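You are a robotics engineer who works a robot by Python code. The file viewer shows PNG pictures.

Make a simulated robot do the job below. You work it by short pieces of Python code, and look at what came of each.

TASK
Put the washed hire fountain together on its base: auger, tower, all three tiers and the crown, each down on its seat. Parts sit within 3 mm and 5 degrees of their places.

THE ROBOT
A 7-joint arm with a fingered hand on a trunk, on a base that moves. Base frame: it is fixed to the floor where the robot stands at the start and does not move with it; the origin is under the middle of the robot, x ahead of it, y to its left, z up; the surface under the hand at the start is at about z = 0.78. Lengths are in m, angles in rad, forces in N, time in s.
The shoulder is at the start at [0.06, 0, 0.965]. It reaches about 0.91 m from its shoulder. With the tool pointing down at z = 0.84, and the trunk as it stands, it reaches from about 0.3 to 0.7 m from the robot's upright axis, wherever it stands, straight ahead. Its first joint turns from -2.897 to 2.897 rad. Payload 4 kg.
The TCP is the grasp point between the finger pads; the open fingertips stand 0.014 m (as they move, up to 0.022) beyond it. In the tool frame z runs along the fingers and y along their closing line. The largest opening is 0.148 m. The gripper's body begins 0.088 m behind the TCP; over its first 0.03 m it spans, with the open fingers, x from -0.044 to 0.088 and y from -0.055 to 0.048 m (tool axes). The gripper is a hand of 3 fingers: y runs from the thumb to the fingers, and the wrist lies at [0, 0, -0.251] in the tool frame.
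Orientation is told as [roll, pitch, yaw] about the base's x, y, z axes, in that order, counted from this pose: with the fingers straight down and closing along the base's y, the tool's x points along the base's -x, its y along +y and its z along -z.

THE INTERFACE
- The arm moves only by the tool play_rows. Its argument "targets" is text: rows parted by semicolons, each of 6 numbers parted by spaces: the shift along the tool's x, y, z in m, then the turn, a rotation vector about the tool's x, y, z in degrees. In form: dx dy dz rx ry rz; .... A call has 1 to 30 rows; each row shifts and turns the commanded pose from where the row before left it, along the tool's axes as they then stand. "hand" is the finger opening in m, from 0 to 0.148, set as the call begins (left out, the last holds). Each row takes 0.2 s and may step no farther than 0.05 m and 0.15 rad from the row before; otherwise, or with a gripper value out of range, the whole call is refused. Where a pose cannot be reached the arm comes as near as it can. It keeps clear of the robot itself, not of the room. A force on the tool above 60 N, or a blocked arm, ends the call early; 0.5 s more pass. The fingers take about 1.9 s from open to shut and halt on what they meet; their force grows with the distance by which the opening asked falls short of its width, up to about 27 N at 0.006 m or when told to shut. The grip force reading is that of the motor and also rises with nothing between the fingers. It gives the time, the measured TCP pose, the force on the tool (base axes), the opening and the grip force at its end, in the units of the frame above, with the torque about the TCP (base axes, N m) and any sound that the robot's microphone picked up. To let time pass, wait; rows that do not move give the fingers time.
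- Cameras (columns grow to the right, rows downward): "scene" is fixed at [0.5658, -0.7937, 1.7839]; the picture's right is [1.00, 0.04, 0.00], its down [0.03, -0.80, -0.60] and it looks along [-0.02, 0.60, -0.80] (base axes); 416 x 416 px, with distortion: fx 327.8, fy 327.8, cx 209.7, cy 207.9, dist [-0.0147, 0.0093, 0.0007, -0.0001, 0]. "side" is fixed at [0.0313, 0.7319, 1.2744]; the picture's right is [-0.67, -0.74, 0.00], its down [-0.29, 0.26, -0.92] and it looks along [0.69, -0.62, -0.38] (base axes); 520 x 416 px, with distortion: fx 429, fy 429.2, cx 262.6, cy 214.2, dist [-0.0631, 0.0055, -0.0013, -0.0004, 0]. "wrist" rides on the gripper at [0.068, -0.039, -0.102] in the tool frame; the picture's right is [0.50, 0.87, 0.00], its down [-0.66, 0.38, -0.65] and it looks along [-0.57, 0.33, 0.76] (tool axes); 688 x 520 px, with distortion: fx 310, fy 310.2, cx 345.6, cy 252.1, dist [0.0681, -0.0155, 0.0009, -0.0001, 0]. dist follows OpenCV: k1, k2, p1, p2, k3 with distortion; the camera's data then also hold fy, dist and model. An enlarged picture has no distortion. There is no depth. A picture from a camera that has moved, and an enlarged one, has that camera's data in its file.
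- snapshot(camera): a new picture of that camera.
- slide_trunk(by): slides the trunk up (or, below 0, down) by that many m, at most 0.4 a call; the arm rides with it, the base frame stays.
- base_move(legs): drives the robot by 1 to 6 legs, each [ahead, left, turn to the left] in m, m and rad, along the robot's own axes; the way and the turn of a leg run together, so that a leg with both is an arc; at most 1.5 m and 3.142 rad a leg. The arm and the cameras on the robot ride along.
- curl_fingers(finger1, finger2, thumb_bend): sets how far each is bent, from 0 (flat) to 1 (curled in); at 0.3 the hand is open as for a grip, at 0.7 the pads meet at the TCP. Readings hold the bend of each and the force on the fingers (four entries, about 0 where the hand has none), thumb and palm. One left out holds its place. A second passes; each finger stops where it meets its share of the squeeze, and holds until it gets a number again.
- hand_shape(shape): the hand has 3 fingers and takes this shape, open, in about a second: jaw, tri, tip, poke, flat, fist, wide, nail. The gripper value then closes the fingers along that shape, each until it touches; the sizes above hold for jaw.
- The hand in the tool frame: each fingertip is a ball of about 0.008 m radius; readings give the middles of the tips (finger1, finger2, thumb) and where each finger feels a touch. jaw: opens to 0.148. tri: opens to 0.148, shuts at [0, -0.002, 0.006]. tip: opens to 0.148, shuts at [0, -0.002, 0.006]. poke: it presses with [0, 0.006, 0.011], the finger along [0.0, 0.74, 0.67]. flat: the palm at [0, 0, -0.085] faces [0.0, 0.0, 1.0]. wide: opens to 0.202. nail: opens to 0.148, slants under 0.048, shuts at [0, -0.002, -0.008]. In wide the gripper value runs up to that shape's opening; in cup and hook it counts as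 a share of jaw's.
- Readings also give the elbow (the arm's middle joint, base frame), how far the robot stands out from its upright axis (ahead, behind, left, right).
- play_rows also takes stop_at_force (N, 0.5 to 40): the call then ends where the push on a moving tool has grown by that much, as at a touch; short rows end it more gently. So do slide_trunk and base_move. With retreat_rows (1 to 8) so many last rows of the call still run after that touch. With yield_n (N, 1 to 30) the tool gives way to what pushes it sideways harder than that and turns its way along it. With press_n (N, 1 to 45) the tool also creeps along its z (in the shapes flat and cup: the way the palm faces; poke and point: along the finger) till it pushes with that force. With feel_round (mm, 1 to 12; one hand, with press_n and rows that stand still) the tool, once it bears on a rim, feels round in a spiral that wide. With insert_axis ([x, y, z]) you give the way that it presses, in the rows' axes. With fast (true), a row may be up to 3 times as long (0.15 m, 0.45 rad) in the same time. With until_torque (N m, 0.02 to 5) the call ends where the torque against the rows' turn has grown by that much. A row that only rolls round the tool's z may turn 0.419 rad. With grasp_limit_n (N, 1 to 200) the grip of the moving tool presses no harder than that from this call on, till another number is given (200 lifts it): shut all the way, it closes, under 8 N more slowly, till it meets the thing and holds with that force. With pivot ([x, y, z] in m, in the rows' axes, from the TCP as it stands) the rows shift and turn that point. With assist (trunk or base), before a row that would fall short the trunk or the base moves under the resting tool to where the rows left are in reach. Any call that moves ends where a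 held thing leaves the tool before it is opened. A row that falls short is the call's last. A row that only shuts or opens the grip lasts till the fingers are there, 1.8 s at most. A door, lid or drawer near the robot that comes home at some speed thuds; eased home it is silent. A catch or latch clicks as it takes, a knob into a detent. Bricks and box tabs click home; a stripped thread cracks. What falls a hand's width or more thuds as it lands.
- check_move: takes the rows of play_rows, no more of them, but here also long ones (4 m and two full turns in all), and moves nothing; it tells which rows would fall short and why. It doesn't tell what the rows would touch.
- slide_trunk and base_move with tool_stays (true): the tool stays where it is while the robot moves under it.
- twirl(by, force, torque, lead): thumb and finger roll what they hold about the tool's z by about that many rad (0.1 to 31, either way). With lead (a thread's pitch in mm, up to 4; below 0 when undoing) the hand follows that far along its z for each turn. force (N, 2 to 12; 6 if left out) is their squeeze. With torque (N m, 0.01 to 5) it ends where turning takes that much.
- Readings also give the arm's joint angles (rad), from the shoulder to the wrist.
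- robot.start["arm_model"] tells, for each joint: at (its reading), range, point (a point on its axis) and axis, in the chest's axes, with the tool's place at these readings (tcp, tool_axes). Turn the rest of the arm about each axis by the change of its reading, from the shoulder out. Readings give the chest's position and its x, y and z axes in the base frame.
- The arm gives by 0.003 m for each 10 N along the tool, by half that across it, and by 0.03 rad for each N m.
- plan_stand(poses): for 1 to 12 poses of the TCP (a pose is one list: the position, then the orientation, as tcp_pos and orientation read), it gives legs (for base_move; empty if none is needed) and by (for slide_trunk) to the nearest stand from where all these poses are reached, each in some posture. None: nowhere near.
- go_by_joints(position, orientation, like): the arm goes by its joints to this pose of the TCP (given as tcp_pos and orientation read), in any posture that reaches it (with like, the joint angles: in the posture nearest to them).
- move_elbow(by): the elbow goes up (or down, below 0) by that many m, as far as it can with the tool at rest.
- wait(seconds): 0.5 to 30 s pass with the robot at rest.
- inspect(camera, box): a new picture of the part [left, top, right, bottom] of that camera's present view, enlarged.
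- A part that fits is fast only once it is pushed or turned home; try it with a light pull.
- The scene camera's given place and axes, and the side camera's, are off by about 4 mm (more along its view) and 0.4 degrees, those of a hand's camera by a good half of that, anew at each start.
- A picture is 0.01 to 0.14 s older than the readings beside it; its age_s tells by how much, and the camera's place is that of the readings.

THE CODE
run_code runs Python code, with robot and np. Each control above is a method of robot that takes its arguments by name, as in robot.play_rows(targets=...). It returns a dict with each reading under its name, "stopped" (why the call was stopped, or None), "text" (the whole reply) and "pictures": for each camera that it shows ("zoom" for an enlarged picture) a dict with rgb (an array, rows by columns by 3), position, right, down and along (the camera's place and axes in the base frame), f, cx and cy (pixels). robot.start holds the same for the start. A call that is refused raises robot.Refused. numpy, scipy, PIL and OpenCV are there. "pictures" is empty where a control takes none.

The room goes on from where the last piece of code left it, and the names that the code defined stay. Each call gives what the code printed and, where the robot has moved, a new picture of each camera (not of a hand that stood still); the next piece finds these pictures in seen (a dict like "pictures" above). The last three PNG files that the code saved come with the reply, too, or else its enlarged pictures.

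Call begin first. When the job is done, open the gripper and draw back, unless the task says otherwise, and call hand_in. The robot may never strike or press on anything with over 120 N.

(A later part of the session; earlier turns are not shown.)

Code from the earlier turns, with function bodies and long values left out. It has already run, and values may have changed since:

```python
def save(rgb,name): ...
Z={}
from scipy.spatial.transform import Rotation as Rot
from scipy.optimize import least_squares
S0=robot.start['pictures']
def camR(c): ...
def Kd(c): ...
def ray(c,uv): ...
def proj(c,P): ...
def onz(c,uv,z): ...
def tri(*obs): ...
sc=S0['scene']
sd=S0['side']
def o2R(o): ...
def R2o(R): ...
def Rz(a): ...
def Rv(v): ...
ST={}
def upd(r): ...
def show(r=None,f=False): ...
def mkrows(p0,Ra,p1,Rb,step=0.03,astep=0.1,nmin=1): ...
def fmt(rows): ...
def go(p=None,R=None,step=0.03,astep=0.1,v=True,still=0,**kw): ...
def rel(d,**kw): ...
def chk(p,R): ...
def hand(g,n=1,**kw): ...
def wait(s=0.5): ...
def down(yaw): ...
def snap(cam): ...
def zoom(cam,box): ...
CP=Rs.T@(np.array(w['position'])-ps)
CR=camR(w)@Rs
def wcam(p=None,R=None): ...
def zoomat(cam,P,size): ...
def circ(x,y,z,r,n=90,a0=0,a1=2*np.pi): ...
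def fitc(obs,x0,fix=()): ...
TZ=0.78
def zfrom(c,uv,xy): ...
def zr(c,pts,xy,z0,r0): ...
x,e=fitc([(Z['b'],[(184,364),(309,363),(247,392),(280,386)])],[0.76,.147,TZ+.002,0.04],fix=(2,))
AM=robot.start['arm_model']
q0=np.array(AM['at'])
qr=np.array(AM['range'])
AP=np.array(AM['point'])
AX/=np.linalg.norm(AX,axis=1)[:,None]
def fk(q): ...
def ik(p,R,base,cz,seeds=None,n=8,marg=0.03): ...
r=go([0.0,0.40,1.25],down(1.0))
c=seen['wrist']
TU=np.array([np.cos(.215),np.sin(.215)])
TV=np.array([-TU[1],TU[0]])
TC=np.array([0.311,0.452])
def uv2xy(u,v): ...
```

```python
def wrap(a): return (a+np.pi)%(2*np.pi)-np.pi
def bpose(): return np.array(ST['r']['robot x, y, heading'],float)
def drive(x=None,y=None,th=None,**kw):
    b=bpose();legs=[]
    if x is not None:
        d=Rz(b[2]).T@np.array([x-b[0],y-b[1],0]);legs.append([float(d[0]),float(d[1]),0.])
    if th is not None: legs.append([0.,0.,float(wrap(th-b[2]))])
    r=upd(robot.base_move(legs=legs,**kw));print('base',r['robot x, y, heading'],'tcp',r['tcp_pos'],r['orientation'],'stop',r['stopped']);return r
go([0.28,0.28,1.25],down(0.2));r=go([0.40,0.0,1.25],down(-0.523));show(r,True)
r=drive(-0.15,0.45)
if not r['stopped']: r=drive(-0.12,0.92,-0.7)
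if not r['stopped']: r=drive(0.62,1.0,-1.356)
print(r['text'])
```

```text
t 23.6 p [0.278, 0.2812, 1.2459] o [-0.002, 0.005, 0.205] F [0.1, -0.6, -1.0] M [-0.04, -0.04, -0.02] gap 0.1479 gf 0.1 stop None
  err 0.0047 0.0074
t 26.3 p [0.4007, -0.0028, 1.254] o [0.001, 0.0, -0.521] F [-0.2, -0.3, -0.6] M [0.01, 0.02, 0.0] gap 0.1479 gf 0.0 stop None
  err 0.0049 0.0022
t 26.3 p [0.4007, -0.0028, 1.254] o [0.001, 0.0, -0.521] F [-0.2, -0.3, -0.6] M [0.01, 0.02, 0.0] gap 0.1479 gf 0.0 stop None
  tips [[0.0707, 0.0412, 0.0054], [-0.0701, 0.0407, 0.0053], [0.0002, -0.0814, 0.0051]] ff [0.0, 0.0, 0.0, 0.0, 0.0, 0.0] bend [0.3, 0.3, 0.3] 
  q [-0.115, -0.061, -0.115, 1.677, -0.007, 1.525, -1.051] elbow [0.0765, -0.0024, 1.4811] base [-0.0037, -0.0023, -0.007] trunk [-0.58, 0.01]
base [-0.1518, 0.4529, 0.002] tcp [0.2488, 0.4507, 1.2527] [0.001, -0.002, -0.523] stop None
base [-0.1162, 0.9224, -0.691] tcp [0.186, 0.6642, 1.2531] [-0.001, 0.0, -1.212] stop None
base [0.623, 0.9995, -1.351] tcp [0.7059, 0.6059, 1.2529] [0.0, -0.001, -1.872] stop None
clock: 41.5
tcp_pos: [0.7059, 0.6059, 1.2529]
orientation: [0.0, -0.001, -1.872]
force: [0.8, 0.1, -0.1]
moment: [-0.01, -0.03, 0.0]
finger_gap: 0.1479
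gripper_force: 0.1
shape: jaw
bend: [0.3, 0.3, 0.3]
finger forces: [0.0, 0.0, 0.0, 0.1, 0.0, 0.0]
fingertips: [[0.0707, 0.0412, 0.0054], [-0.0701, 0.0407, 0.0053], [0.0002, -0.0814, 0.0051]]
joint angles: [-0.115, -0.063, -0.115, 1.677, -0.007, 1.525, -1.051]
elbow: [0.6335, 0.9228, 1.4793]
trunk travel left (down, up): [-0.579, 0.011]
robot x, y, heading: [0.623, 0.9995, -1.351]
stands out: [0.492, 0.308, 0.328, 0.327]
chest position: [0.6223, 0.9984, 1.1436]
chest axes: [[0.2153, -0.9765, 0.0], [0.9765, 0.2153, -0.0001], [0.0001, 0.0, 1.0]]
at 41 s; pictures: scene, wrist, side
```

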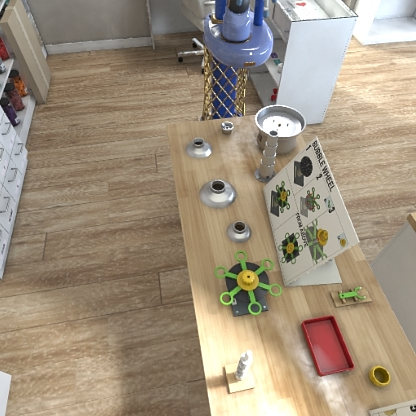

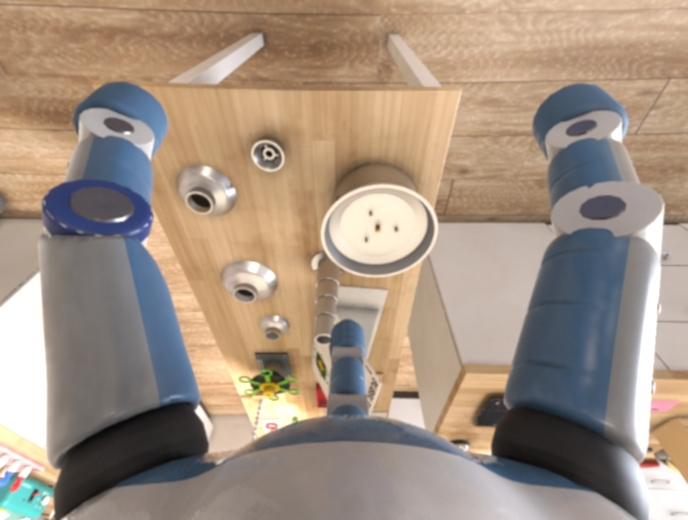

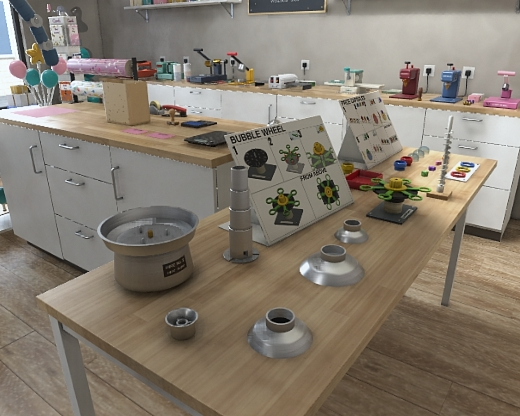

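```python
c=seen['wrist']
def xy2uv(p): d=np.array(p[:2])-TC;return np.array([d@TU,d@TV])
for uv,z in [((260,40),0),((393,38),0),((461,89),.78),((200,87),.78)]: p=onz(c,uv,z);print(p,xy2uv(p))
print('stub',onz(c,(378,228),.877))
def gop(p=None,R=None,tol=0.0007,atol=0.004,n=3,v=True,**kw):
    p=ST['p'].copy() if p is None else np.array(p,float);R=ST['R'].copy() if R is None else R
    r=go(p,R,v=False,still=2,**kw)
    for i in range(n):
        if r['stopped']:break
        e=np.linalg.norm(ST['p']-p);ea=np.linalg.norm(Rot.from_matrix(ST['R'].T@R).as_rotvec())
        if (e<tol and ea<atol) or e>0.02: break
        r=go(p,R,v=False,still=2,**kw)
    if v: show(r)
    e=np.linalg.norm(ST['p']-p);ea=np.linalg.norm(Rot.from_matrix(ST['R'].T@R).as_rotvec())
    if e>0.0015 or ea>0.01: print('  err',round(e,4),round(ea,4))
    return r
STAND=uv2xy(0.36,0.30);print(STAND)
r=drive(*STAND,-1.356);print(r['stands out'])
FB=np.array([0.820,0.350,0.877])
V=[]
for yaw in [-1.88,-1.88+1.3,-1.88-1.3]:
    R=down(yaw);al=R@CR[2];p=FB-al*0.22-R@CP
    print(p,chk(p,R))
```

```text
[0.4302 0.4483 0.    ] [ 0.1156 -0.029 ]
[0.8904 0.5585 0.    ] [ 0.5888 -0.0196]
[0.9061 0.5886 0.78  ] [0.6105 0.0065]
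[0.4856 0.4969 0.78  ] [0.1802 0.0066]
stub [0.826  0.3531 0.877 ]
[0.5987 0.8219]
base [0.5967, 0.8175, -1.357] tcp [0.6805, 0.4287, 1.2536] [0.0, -0.001, -1.876] stop None
[0.492, 0.292, 0.328, 0.313]
[0.8054 0.413  0.9428] every row is in reach
fingertips at the last pose, as now bent (base frame): [[0.866, 0.467, 0.936], [0.823, 0.332, 0.936], [0.727, 0.437, 0.936]]
[0.7554 0.3528 0.9428] every row is in reach
fingertips at the last pose, as now bent (base frame): [[0.718, 0.425, 0.937], [0.837, 0.347, 0.937], [0.71, 0.284, 0.937]]
[0.8768 0.3809 0.9428] every row is in reach
fingertips at the last pose, as now bent (base frame): [[0.946, 0.336, 0.937], [0.804, 0.342, 0.937], [0.88, 0.462, 0.937]]
at 44 s; pictures: scene, wrist, side
```

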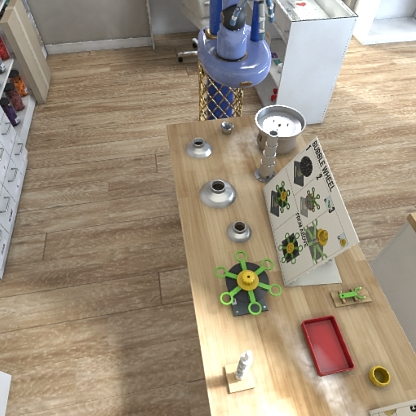

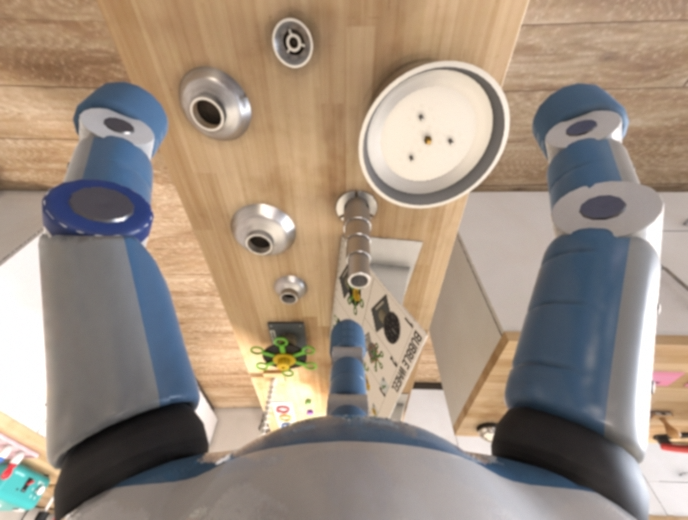

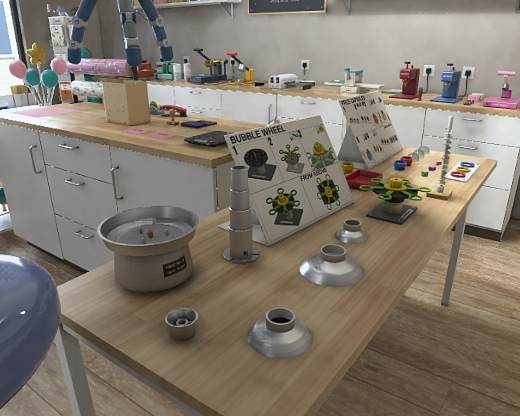

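```python
V=[]
gop([0.815,0.37,1.10],down(-1.88))
for yaw in [-1.88,-1.88+1.4,-1.88-1.4]:
    R=down(yaw);h=(R@CR[2])*np.array([1,1,0]);h/=np.linalg.norm(h)
    p=np.array([0.822,0.351,0.965])-0.02*h
    r=gop(p,R);print(r['joint angles'])
    V.append(zoomat('wrist',FB,0.10));print({k:v for k,v in V[-1].items() if k in('f','cx','cy','position')},V[-1]['rgb'].shape)
```

```text
t 48.1 p [0.815, 0.3703, 1.0994] o [-0.004, 0.007, -1.878] F [-0.28, 0.58, -0.11] M [-0.02, 0.03, 0.01] gap 0.1479 gf 0.1 stop None
t 51.8 p [0.8184, 0.3726, 0.9653] o [-0.002, -0.001, -1.877] F [0.14, -0.06, 0.06] M [-0.01, 0.04, 0.01] gap 0.1479 gf 0.0 stop None
  err 0.0022 0.0037
[-0.258, 0.494, 0.021, 1.88, -0.017, 0.77, -0.763]
{'position': array([0.7996, 0.4482, 1.0671]), 'f': 1094.7, 'cx': 363.5, 'cy': 498.7} (516, 688, 3)
t 57.2 p [0.8021, 0.3503, 0.9656] o [-0.003, -0.001, -0.479] F [0.15, 0.13, -0.34] M [-0.02, -0.01, 0.01] gap 0.1479 gf 0.0 stop None
[0.035, 0.538, 0.328, 1.84, -0.236, 0.799, -2.033]
{'position': array([0.7236, 0.3474, 1.0658]), 'f': 1081.7, 'cx': 352.8, 'cy': 519.8} (516, 688, 3)
t 65.9 p [0.8425, 0.359, 0.9656] o [-0.006, -0.001, 3.001] F [0.27, 0.17, 0.17] M [-0.05, 0.0, -0.01] gap 0.1479 gf 0.1 stop None
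  err 0.0021 0.0065
[-0.553, 0.567, -0.323, 1.785, 0.239, 0.833, 0.469]
{'position': array([0.9138, 0.3876, 1.0673]), 'f': 1101.3, 'cx': 344.2, 'cy': 491.5} (516, 688, 3)
at 66 s; pictures: scene, wrist, side, 055_zoom.png, 060_zoom.png, 066_zoom.png
```

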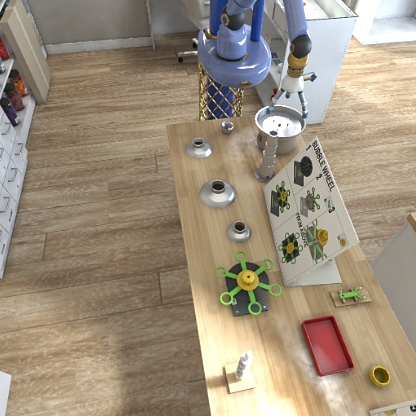

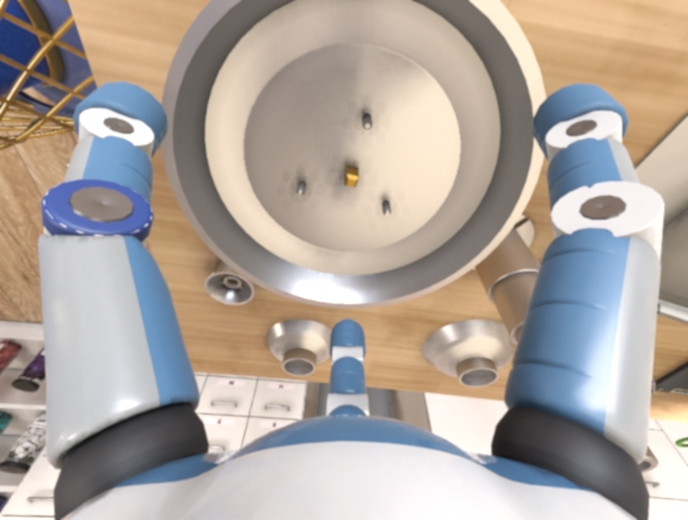

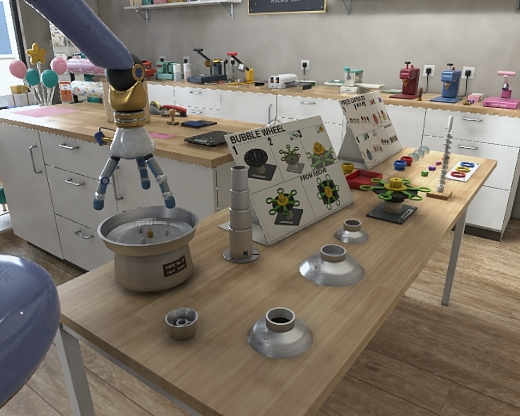

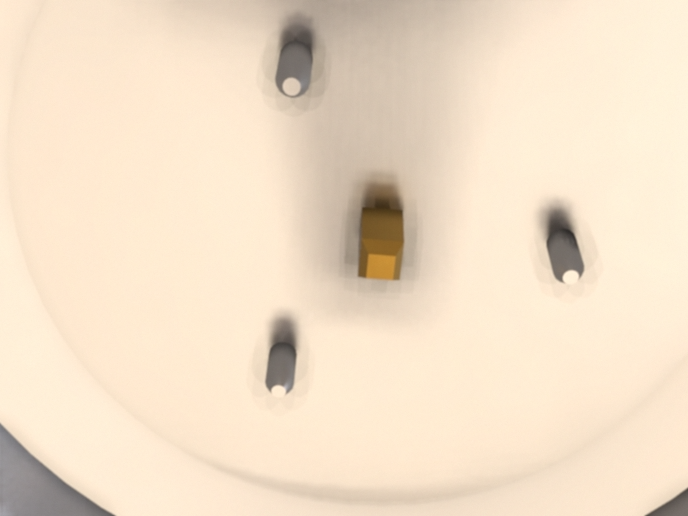

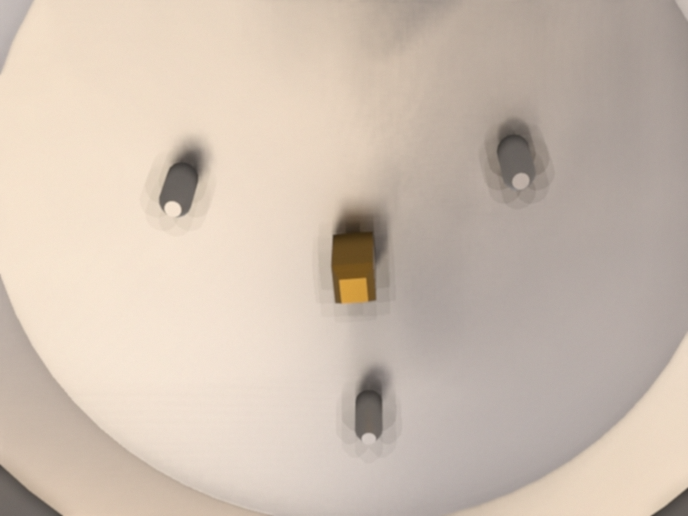

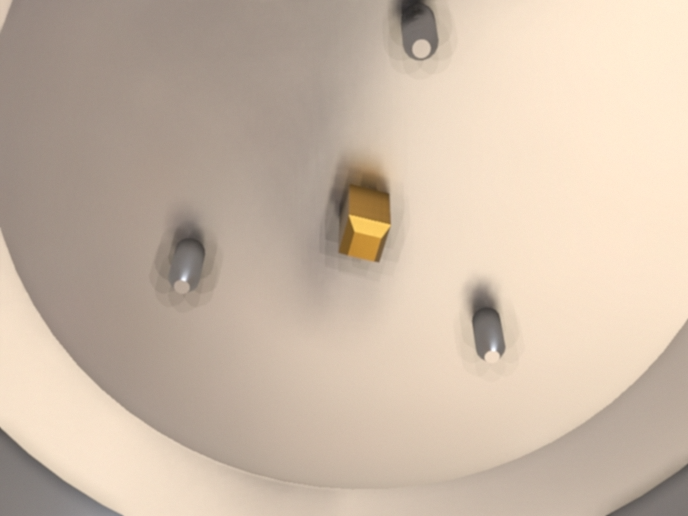

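```python
obs=[[(380.5,266),(291.5,86),(571,277),(278.5,391)],[(353.5,291),(173,209),(520.5,181),(369,438)],[(365,247),(421,48.5),(182,287),(492,356)]]
for c,o in zip(V,obs):
    print([onz(c,uv,0.882)[:2] for uv in o])
    print('   cam in tool',c['tR'].T@(c['position']-c['tp']),Rot.from_matrix((camR(c)@c['tR']).T@CR).as_rotvec())
print(tri(*[(c,o[0]) for c,o in zip(V,obs)]))
for c,pts in zip(V,[[(360,208.5),(403,210),(359,277),(399.5,280)],[(333,235),(373,232),(336,303),(376,301)],[(350,184),(390,194),(338.5,252),(379,262)]]):
    a,b=[onz(c,uv,0.870) for uv in pts[:2]];d=b-a
    e,f=[onz(c,uv,0.880) for uv in pts[2:]];g=f-e
    print(np.degrees(np.arctan2(d[1],d[0]))%90,np.linalg.norm(d),np.degrees(np.arctan2(g[1],g[0]))%90,np.linalg.norm(g))
for i in range(4):
    r=wait(0.5);print(r['tcp_pos'],r['orientation'],r['robot x, y, heading'])
```

```text
[array([0.8242, 0.3495]), array([0.8019, 0.3792]), array([0.86  , 0.3551]), array([0.8102, 0.3169])]
   cam in tool [ 0.0663 -0.0409 -0.1018] [-0.0011  0.     -0.0004]
[array([0.8248, 0.3511]), array([0.8098, 0.3179]), array([0.8018, 0.3796]), array([0.8592, 0.3559])]
   cam in tool [ 0.0682 -0.0391 -0.1002] [-0.0008 -0.0008  0.0015]
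[array([0.823 , 0.3481]), array([0.8599, 0.3534]), array([0.802 , 0.3773]), array([0.8103, 0.3152])]
   cam in tool [ 0.0665 -0.0389 -0.1015] [-0.0014  0.0011  0.001 ]
(array([0.8239, 0.35  , 0.8839]), [0.4, 1.1, 1.5])
10.42536168659247 0.008334063888101859 7.823247012622999 0.007821759945431004
7.217524976375273 0.007811417425367003 5.847722538083843 0.007743475520173024
7.172435948801663 0.007931140040876621 6.717411643902025 0.007969092093653145
[0.8424, 0.3589, 0.9657] [-0.004, 0.0, 3.002] [0.5968, 0.8178, -1.357]
[0.8424, 0.3588, 0.9657] [-0.004, 0.0, 3.002] [0.5968, 0.8178, -1.357]
[0.8424, 0.3588, 0.9657] [-0.004, 0.0, 3.002] [0.5968, 0.8178, -1.357]
[0.8424, 0.3588, 0.9657] [-0.004, 0.0, 3.002] [0.5968, 0.8178, -1.357]
at 68 s; pictures: scene, wrist, side
```

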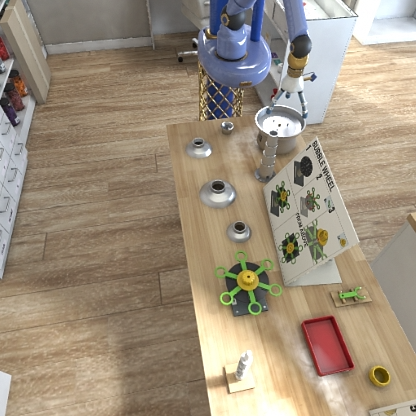

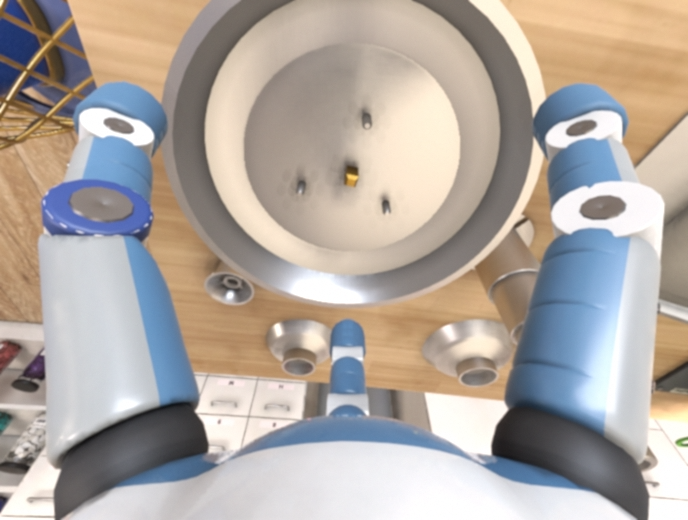

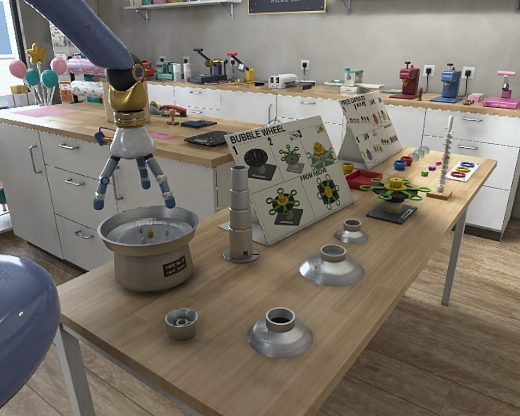

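```python
CP=np.array([0.068,-0.039,-0.102])
rel([0,0,0.12]);go([0.66,0.45,1.08],down(-1.88))
r=go([0.595,0.43,0.90],down(-1.88),still=2)
Z['cr1']=zoomat('wrist',[0.597,0.416,0.80],0.07)
r=go([0.58,0.415,0.90],down(-0.5),still=2)
Z['cr2']=zoomat('wrist',[0.597,0.416,0.80],0.07)
r=go([0.62,0.36,1.0],down(-1.2))
r=go([0.68,0.27,0.93],down(-1.5),still=2)
Z['tw1']=zoomat('wrist',[0.76,0.147,0.80],0.12)
```

```text
t 69.2 p [0.8425, 0.3566, 1.0851] o [-0.004, 0.001, 3.002] F [-0.5, 0.0, -0.5] M [-0.01, -0.03, 0.0] gap 0.1479 gf 0.1 stop None
  err 0.0023 0.001
t 72.6 p [0.658, 0.4514, 1.0817] o [-0.001, -0.002, -1.882] F [0.3, 0.4, -0.2] M [-0.04, 0.03, -0.03] gap 0.1479 gf 0.1 stop None
  err 0.003 0.003
t 74.7 p [0.5976, 0.4316, 0.8995] o [0.004, 0.003, -1.883] F [-0.12, 0.07, -0.55] M [-0.01, 0.02, 0.01] gap 0.1479 gf 0.0 stop None
  err 0.0031 0.0058
t 78.0 p [0.5787, 0.4158, 0.8997] o [0.002, 0.001, -0.494] F [0.09, -0.1, 0.03] M [0.01, -0.02, 0.02] gap 0.1479 gf 0.0 stop None
t 80.0 p [0.621, 0.3596, 1.0001] o [-0.006, 0.0, -1.207] F [-0.2, 1.1, -0.5] M [0.01, 0.02, 0.01] gap 0.1479 gf 0.0 stop None
t 81.7 p [0.6793, 0.2712, 0.9282] o [0.005, 0.0, -1.501] F [0.11, -0.65, 0.06] M [0.03, 0.01, -0.02] gap 0.1479 gf 0.1 stop None
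  err 0.0023 0.0051
at 82 s; pictures: scene, wrist, side, 076_zoom.png, 078_zoom.png, 081_zoom.png
```

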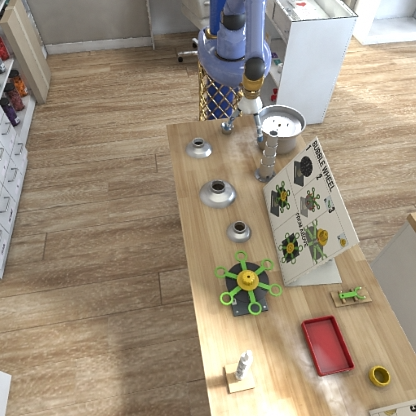

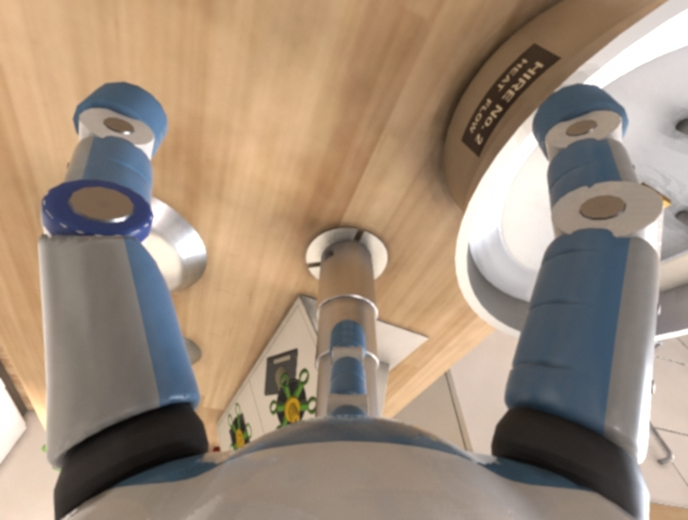

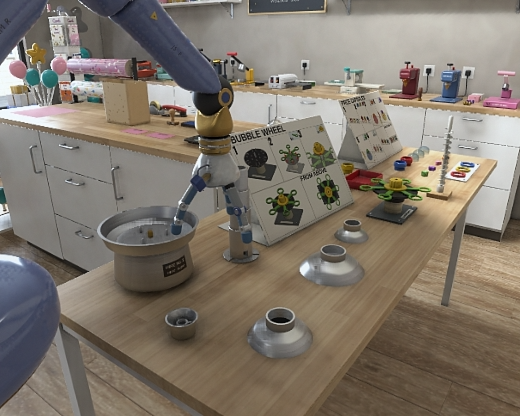

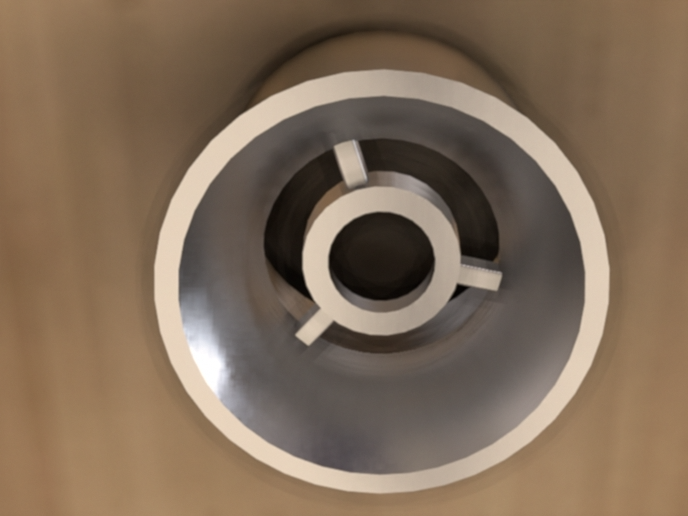

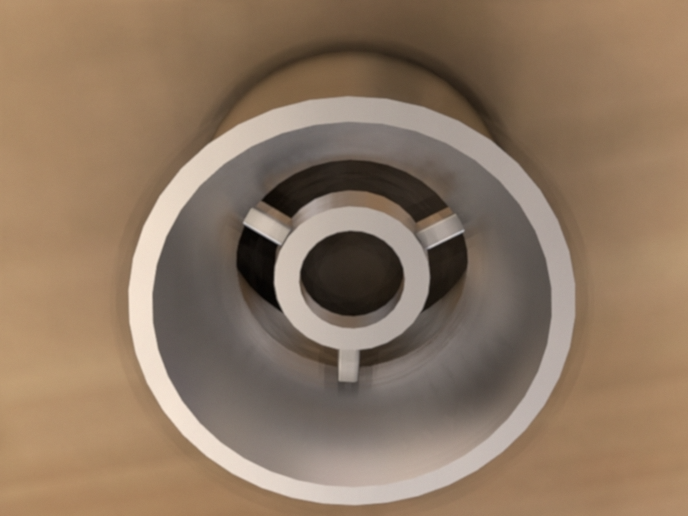

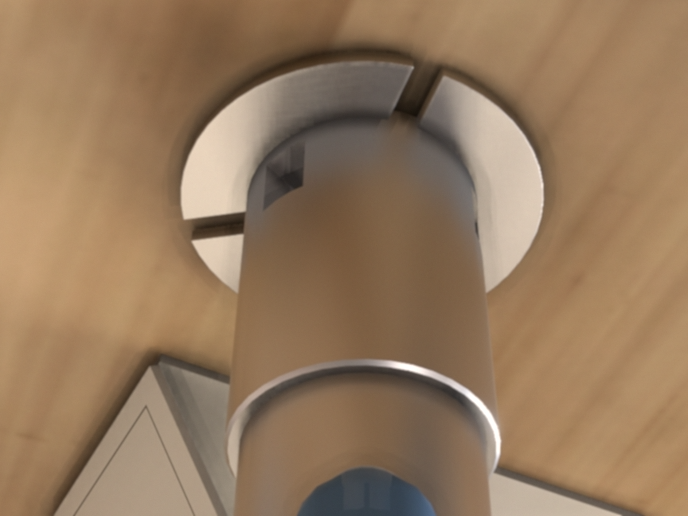

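```python
x,e=fitc([(Z['cr1'],[(154,280),(610,280),(383,69),(383,493),(220,135),(545,135)]),(Z['cr2'],[(128,298),(576,298),(352,96),(352,505)])],[0.597,.416,.815,.028]);print('crown rim',x,e);CROWN=x
print('ring in',fitc([(Z['cr1'],[(329,262),(435,262),(382,212),(382,313)]),(Z['cr2'],[(301,280),(404,280),(352,231),(352,328)])],[0.597,.416,.81,.007]))
print('ring out',fitc([(Z['cr1'],[(302,262),(461,262),(382,186),(382,336)]),(Z['cr2'],[(274,280),(430,280),(352,206),(352,351)])],[0.597,.416,.81,.01]))
print('bottom',zr(Z['cr1'],[(380,30),(290,62),(470,62),(255,98)],x[:2],.78,.022))
x,e=fitc([(Z['tw1'],[(181,197),(543,200),(362,61),(235,290),(490,290),(240,100),(490,100)])],[0.76,.147,.784,.044],fix=(2,));print('foot',x,e)
for uv in [(414,66),(444,74),(184,220),(192,240),(392,110),(418,120),(245,212),(243,234)]:
    p=onz(Z['tw1'],uv,.784)-x[:3];print(uv,np.degrees(np.arctan2(p[1],p[0])),np.linalg.norm(p))
rel([0,0,0.15])
r=go([0.75,0.19,1.08],down(-1.5),still=2)
Z['tw2']=zoomat('wrist',[0.76,0.147,0.93],0.12)
r=go([0.72,0.17,1.08],down(-0.5),still=2)
Z['tw3']=zoomat('wrist',[0.76,0.147,0.93],0.12)
```

```text
crown rim [0.6006 0.4162 0.8091 0.0291] 5.97
ring in (array([0.6004, 0.4164, 0.7982, 0.0072]), 6.11)
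ring out (array([0.6004, 0.4164, 0.7982, 0.0107]), 5.79)
bottom (array([0.6006, 0.4162, 0.7707, 0.0208]), 1.47)
foot [0.7632 0.1508 0.784  0.0432] 0.84
(414, 66) 109.11038887810786 0.04350081259850207
(444, 74) 99.81999692780967 0.043642467197089294
(184, 220) -140.65042082943108 0.04345373802270881
(192, 240) -131.5877004794538 0.043218771523194796
(392, 110) 111.6046044011834 0.030403774426440038
(418, 120) 98.99146902153205 0.029537282143697684
(245, 212) -142.9925545380037 0.028413231177335255
(243, 234) -129.27540269469435 0.030547199980749656
t 83.2 p [0.68, 0.2716, 1.0785] o [0.005, -0.002, -1.501] F [-1.6, -0.2, 0.7] M [0.04, 0.03, -0.01] gap 0.1479 gf 0.1 stop None
t 84.7 p [0.7505, 0.1899, 1.08] o [-0.007, -0.003, -1.5] F [0.33, -0.73, 0.11] M [-0.02, 0.0, -0.02] gap 0.1479 gf 0.0 stop None
t 87.4 p [0.7201, 0.1685, 1.0797] o [0.009, 0.001, -0.495] F [-0.5, -0.21, 0.26] M [0.02, -0.02, 0.0] gap 0.1479 gf 0.1 stop None
at 87 s; pictures: scene, wrist, side, 085_zoom.png, 087_zoom.png
```

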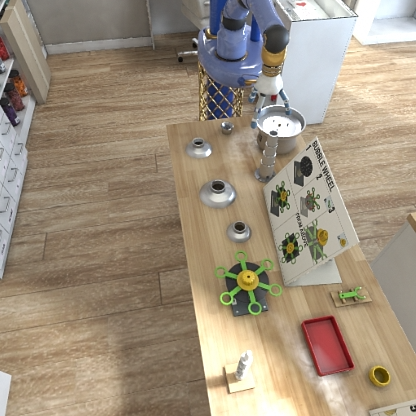

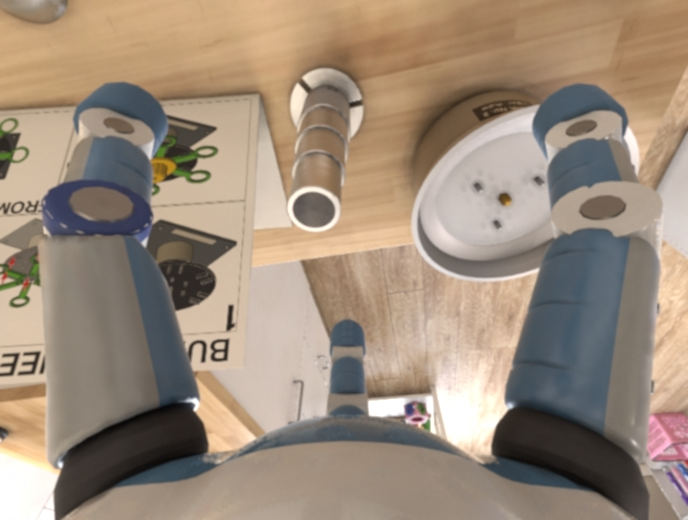

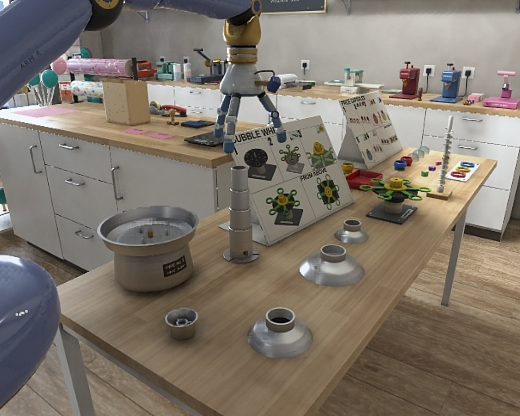

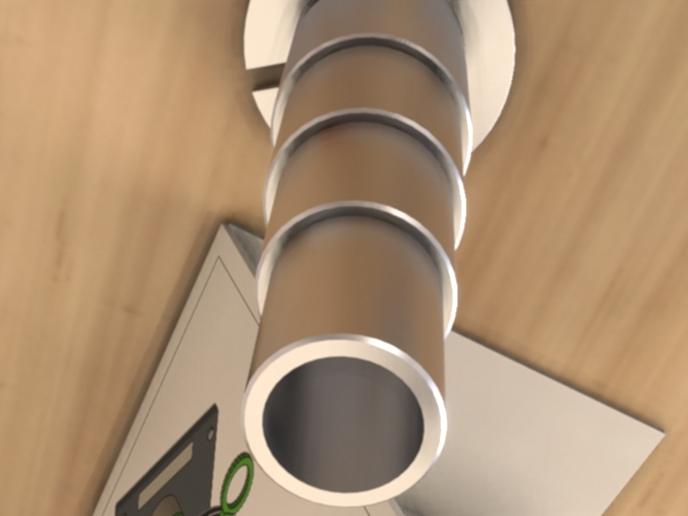

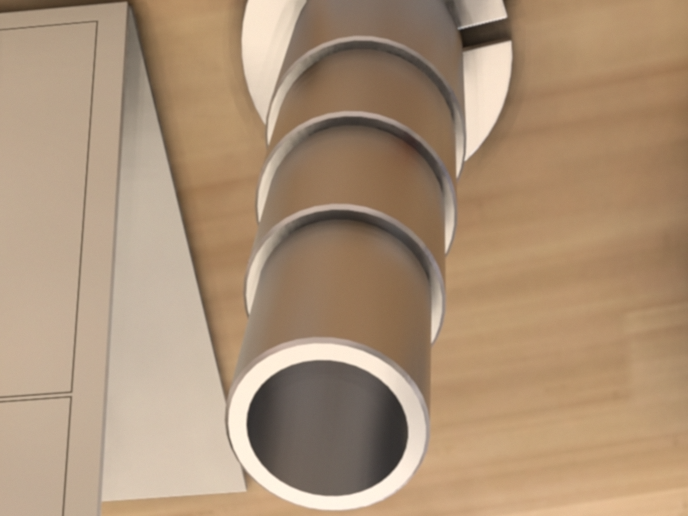

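```python
x,e=fitc([(Z['tw2'],[(264,422),(424,427),(345,357),(343,492)]),(Z['tw3'],[(247,424),(409,431),(329,360),(328,495)])],[0.763,.15,1.0,.015]);print('tower bore',x,e)
for n,pts,z0 in [('tw2',[(264,422),(424,427),(345,357),(343,492)],1.),('tw2',[(241,420),(448,425),(346,335),(343,507)],1.),('tw3',[(247,424),(409,431),(329,360),(328,495)],1.),('tw3',[(224,421),(431,428),(330,338),(327,511)],1.),('tw2',[(255,288),(459,295),(358,201)],.952),('tw2',[(263,203),(467,207),(366,108)],.905),('tw2',[(271,128),(473,130),(373,34)],.857)]:
    print(n,fitc([(Z[n],pts)],[.763,.15,z0,.02],fix=(2,)))
def carry(z=1.25,d=0.40,dy=-0.523):
    b=bpose();return np.array([b[0]+d*np.cos(b[2]),b[1]+d*np.sin(b[2]),z]),down(b[2]+dy)
rel([0,0,0.1]);go(*carry())
r=drive(0.55,1.0)
if not r['stopped']: r=drive(-0.15,0.92)
if not r['stopped']: r=drive(-0.18,0.35)
```

```text
tower bore [0.7603 0.1498 1.0024 0.0145] 1.02
tw2 (array([0.7612, 0.1482, 1.    , 0.0146]), 0.07)
tw2 (array([0.7611, 0.1486, 1.    , 0.0187]), 0.71)
tw3 (array([0.7617, 0.1497, 1.    , 0.0148]), 0.23)
tw3 (array([0.7615, 0.1496, 1.    , 0.0189]), 0.19)
tw2 (array([0.7612, 0.1491, 0.952 , 0.0217]), 0.0)
tw2 (array([0.7617, 0.1484, 0.905 , 0.0248]), 0.0)
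tw2 (array([0.7623, 0.1481, 0.857 , 0.0277]), 0.0)
t 88.7 p [0.7207, 0.1706, 1.1724] o [0.005, 0.0, -0.498] F [-0.8, -0.1, 0.8] M [-0.03, 0.01, 0.06] gap 0.1479 gf 0.0 stop None
  !! out of reach, approached as far as the arm can: row 4 (row 4: the arm is stretched; short by 0.009 m and 0.0 rad)
  err 0.0076 0.0051
t 92.0 p [0.6808, 0.4259, 1.2479] o [0.002, 0.001, -1.88] F [0.4, 0.2, 0.1] M [-0.01, 0.02, 0.01] gap 0.1479 gf 0.1 stop None
  err 0.0025 0.0022
base [0.5508, 1.0035, -1.36] tcp [0.6332, 0.6091, 1.2471] [0.002, 0.001, -1.881] stop None
base [-0.1346, 0.9167, -1.353] tcp [-0.0523, 0.5264, 1.2479] [0.004, 0.001, -1.874] stop None
base [-0.1827, 0.3588, -1.356] tcp [-0.0977, -0.0354, 1.2465] [0.002, 0.002, -1.88] stop None
at 103 s; pictures: scene, wrist, side
```

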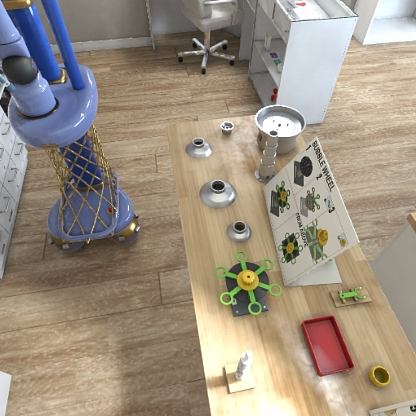

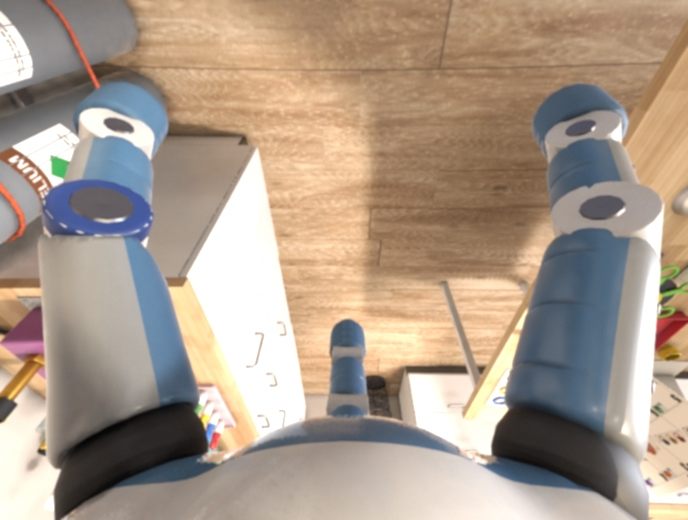

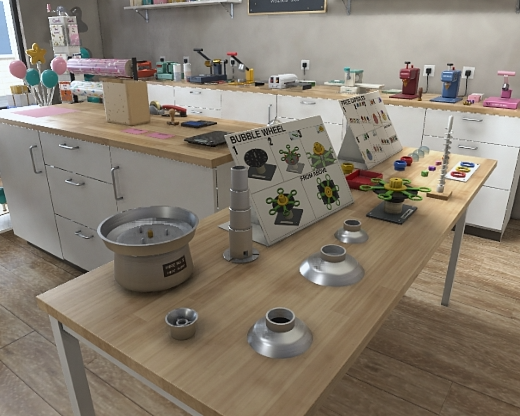

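```python
c=seen['wrist']
for uv,z in [((258,148),0.08),((246,140),0),((185,281),.9),((138,35),0.),((165,95),0.),((305,420),0.08)]: p=onz(c,uv,z);print(uv,p,xy2uv(p))
r=drive(*uv2xy(-0.43,-0.45))
if not r['stopped']: r=drive(*uv2xy(-0.40,-0.88),-0.35)
print(r['stands out'])
AU=np.array([0.640,-0.620,1.048])
```

```text
(258, 148) [-0.3555 -0.5492  0.08  ] [-0.8648 -0.8359]
(246, 140) [-0.4217 -0.5621  0.    ] [-0.9322 -0.8344]
(185, 281) [-0.3359 -0.4843  0.9   ] [-0.8318 -0.7767]
(138, 35) [-0.7819 -0.2748  0.    ] [-1.2228 -0.4769]
(165, 95) [-0.7257 -0.4542  0.    ] [-1.2062 -0.6642]
(305, 420) [ 0.1983 -3.239   0.08  ] [-0.8976 -3.582 ]
base [-0.0154, -0.0749, -1.359] tcp [0.0698, -0.4691, 1.2473] [0.002, 0.002, -1.882] stop None
base [0.1062, -0.4896, -0.342] tcp [0.4863, -0.6246, 1.2478] [0.001, 0.001, -0.867] stop None
[0.494, 0.329, 0.328, 0.296]
at 113 s; pictures: scene, wrist, side
```

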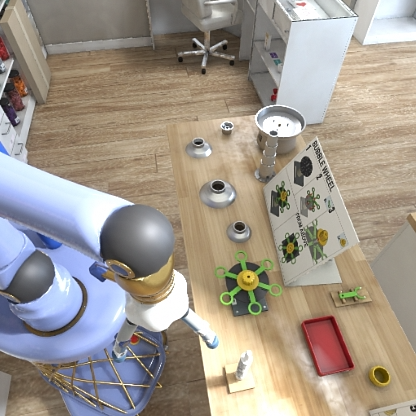

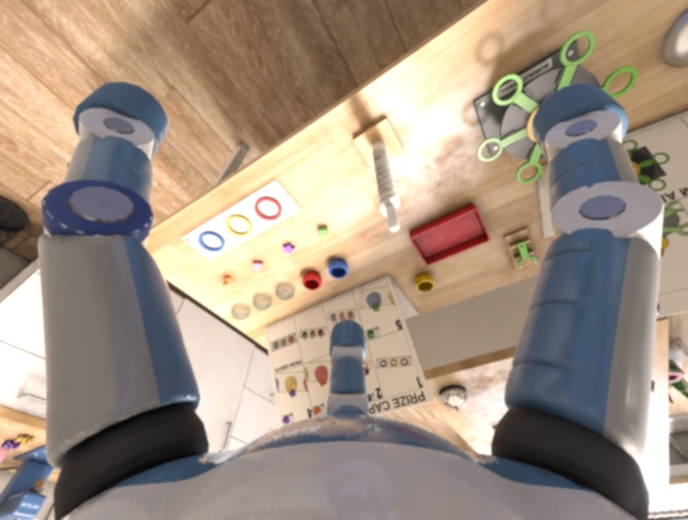

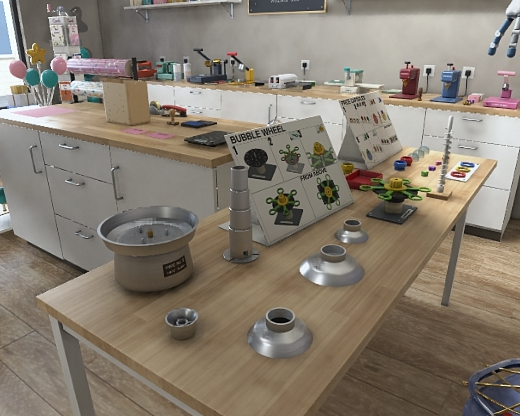

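```python
def hdir(yaw):
    h=(down(yaw)@CR[2])*np.array([1,1,0]);return h/np.linalg.norm(h)
A=[]
go([0.62,-0.62,1.15],down(-0.87))
for yaw in [-0.87,0.45,-2.1]:
    r=go(np.array([0.641,-0.620,1.085])-0.012*hdir(yaw),down(yaw),still=3)
    A.append(zoom('wrist',[230,50,470,290]))
```

```text
t 114.3 p [0.6186, -0.6226, 1.1488] o [0.0, 0.002, -0.867] F [0.0, 0.3, -0.2] M [-0.01, 0.02, 0.0] gap 0.1479 gf 0.0 stop None
  err 0.0032 0.0036
t 115.7 p [0.6308, -0.6161, 1.0842] o [0.002, 0.002, -0.879] F [0.1, -0.23, -0.31] M [0.01, 0.0, 0.0] gap 0.1479 gf 0.2 stop None
t 119.2 p [0.6349, -0.6293, 1.0872] o [0.002, 0.003, 0.449] F [0.11, -0.1, -0.06] M [-0.02, -0.01, -0.04] gap 0.1479 gf 0.1 stop None
  err 0.0024 0.0037
t 125.3 p [0.6404, -0.6071, 1.0858] o [0.005, -0.002, -2.097] F [0.13, 0.22, 0.25] M [0.0, -0.01, 0.0] gap 0.1479 gf 0.0 stop None
at 125 s; pictures: scene, wrist, side, 100_zoom.png, 102_zoom.png, 104_zoom.png
```

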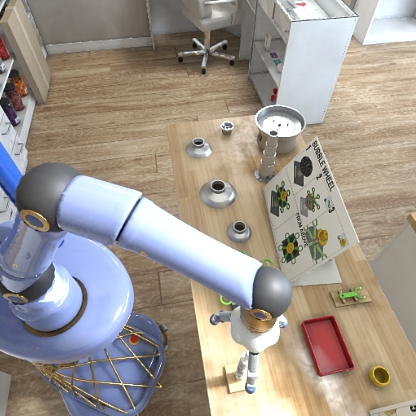

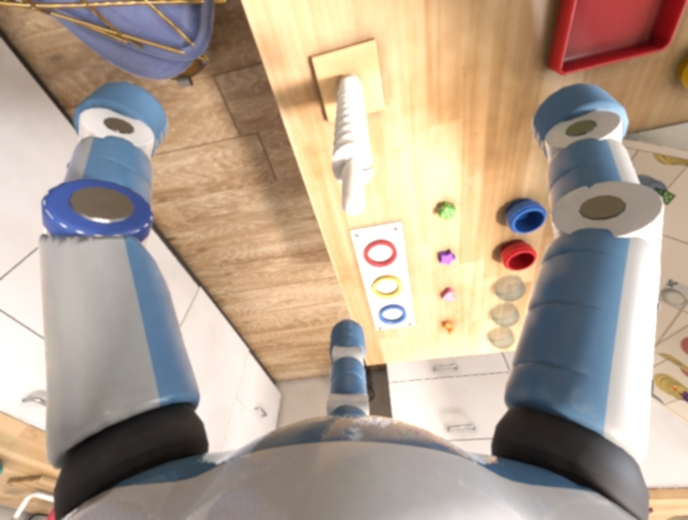

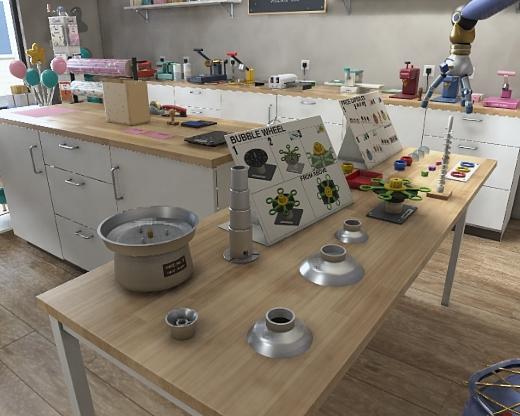

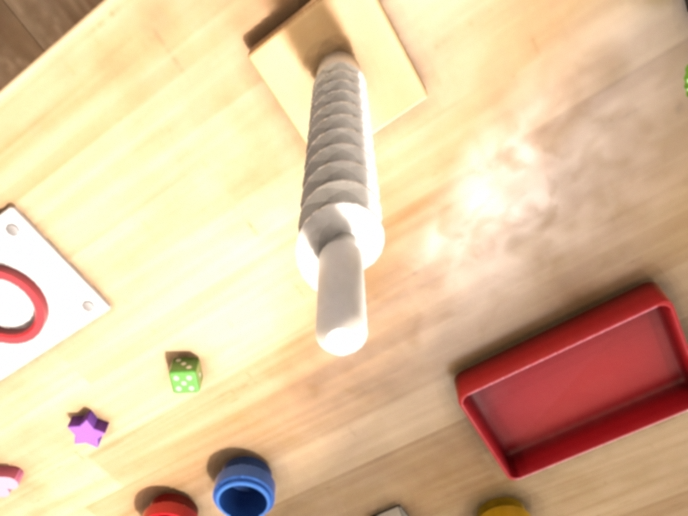

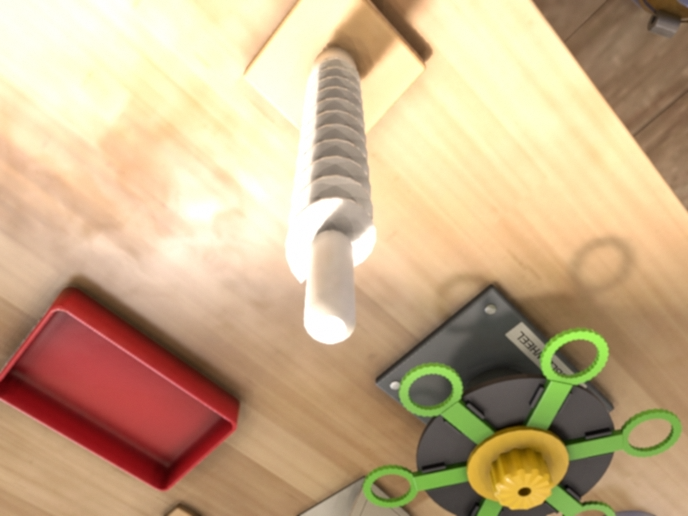

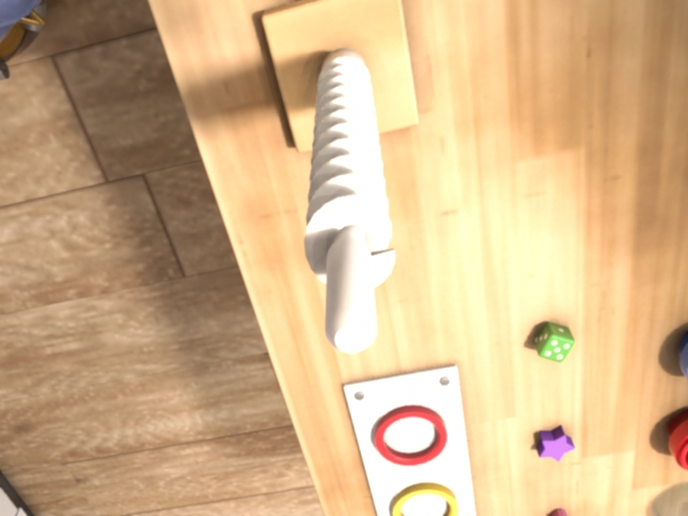

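```python
print('tip',tri((A[0],(342,340)),(A[1],(329,329)),(A[2],(351,338))))
print('dice check',tri((A[0],(186,381)),(A[2],(558,347))))
print('corner',tri((A[0],(249,56)),(A[2],(298,151))),tri((A[0],(426,96)),(A[1],(246,73))), tri((A[1],(425,67)),(A[2],(263,15))))
for c,pts in zip(A,[[(249,56),(426,96)],[(246,73),(425,67)],[(263,15),(298,151),(417,123)]]): print([onz(c,uv,.792)[:2] for uv in pts])
print('flight end',tri((A[2],(394,250)),(A[1],(303,282))))
for c,pts in zip(A,[[(316,330),(368,330)],[(304,318),(355,318)],[(325,326),(377,326)]]):
    a,b=[onz(c,uv,1.043) for uv in pts];print((a+b)/2,np.linalg.norm(a-b))
for c,uv in zip(A,[(338,66),(334,60),(344,64)]): print('foot',onz(c,uv,.793))
```

```text
tip (array([ 0.6436, -0.6196,  1.0445]), [1.7, 1.1, 1.8])
dice check (array([ 0.794 , -0.7903,  0.792 ]), [2.8, 2.8])
corner (array([ 0.6191, -0.6588,  0.7913]), [2.0, 2.0]) (array([ 0.8259, -0.5657,  0.1915]), [14.2, 14.2]) (array([ 0.6021, -0.5944,  0.7846]), [2.4, 2.4])
[array([ 0.6178, -0.6571]), array([ 0.6682, -0.5761])]
[array([ 0.6795, -0.6464]), array([ 0.5996, -0.5955])]
[array([ 0.6051, -0.5938]), array([ 0.6203, -0.6603]), array([ 0.6865, -0.6454])]
flight end (array([ 0.6562, -0.6175,  1.003 ]), [1.7, 1.7])
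[ 0.6415 -0.6172  1.043 ] 0.012823608355216998
[ 0.6412 -0.622   1.043 ] 0.012693520493927747
[ 0.6445 -0.6189  1.043 ] 0.01287445252423093
foot [ 0.6379 -0.6154  0.793 ]
foot [ 0.6373 -0.6254  0.793 ]
foot [ 0.646  -0.6158  0.793 ]
at 125 s; pictures: none, as the robot has not moved
```

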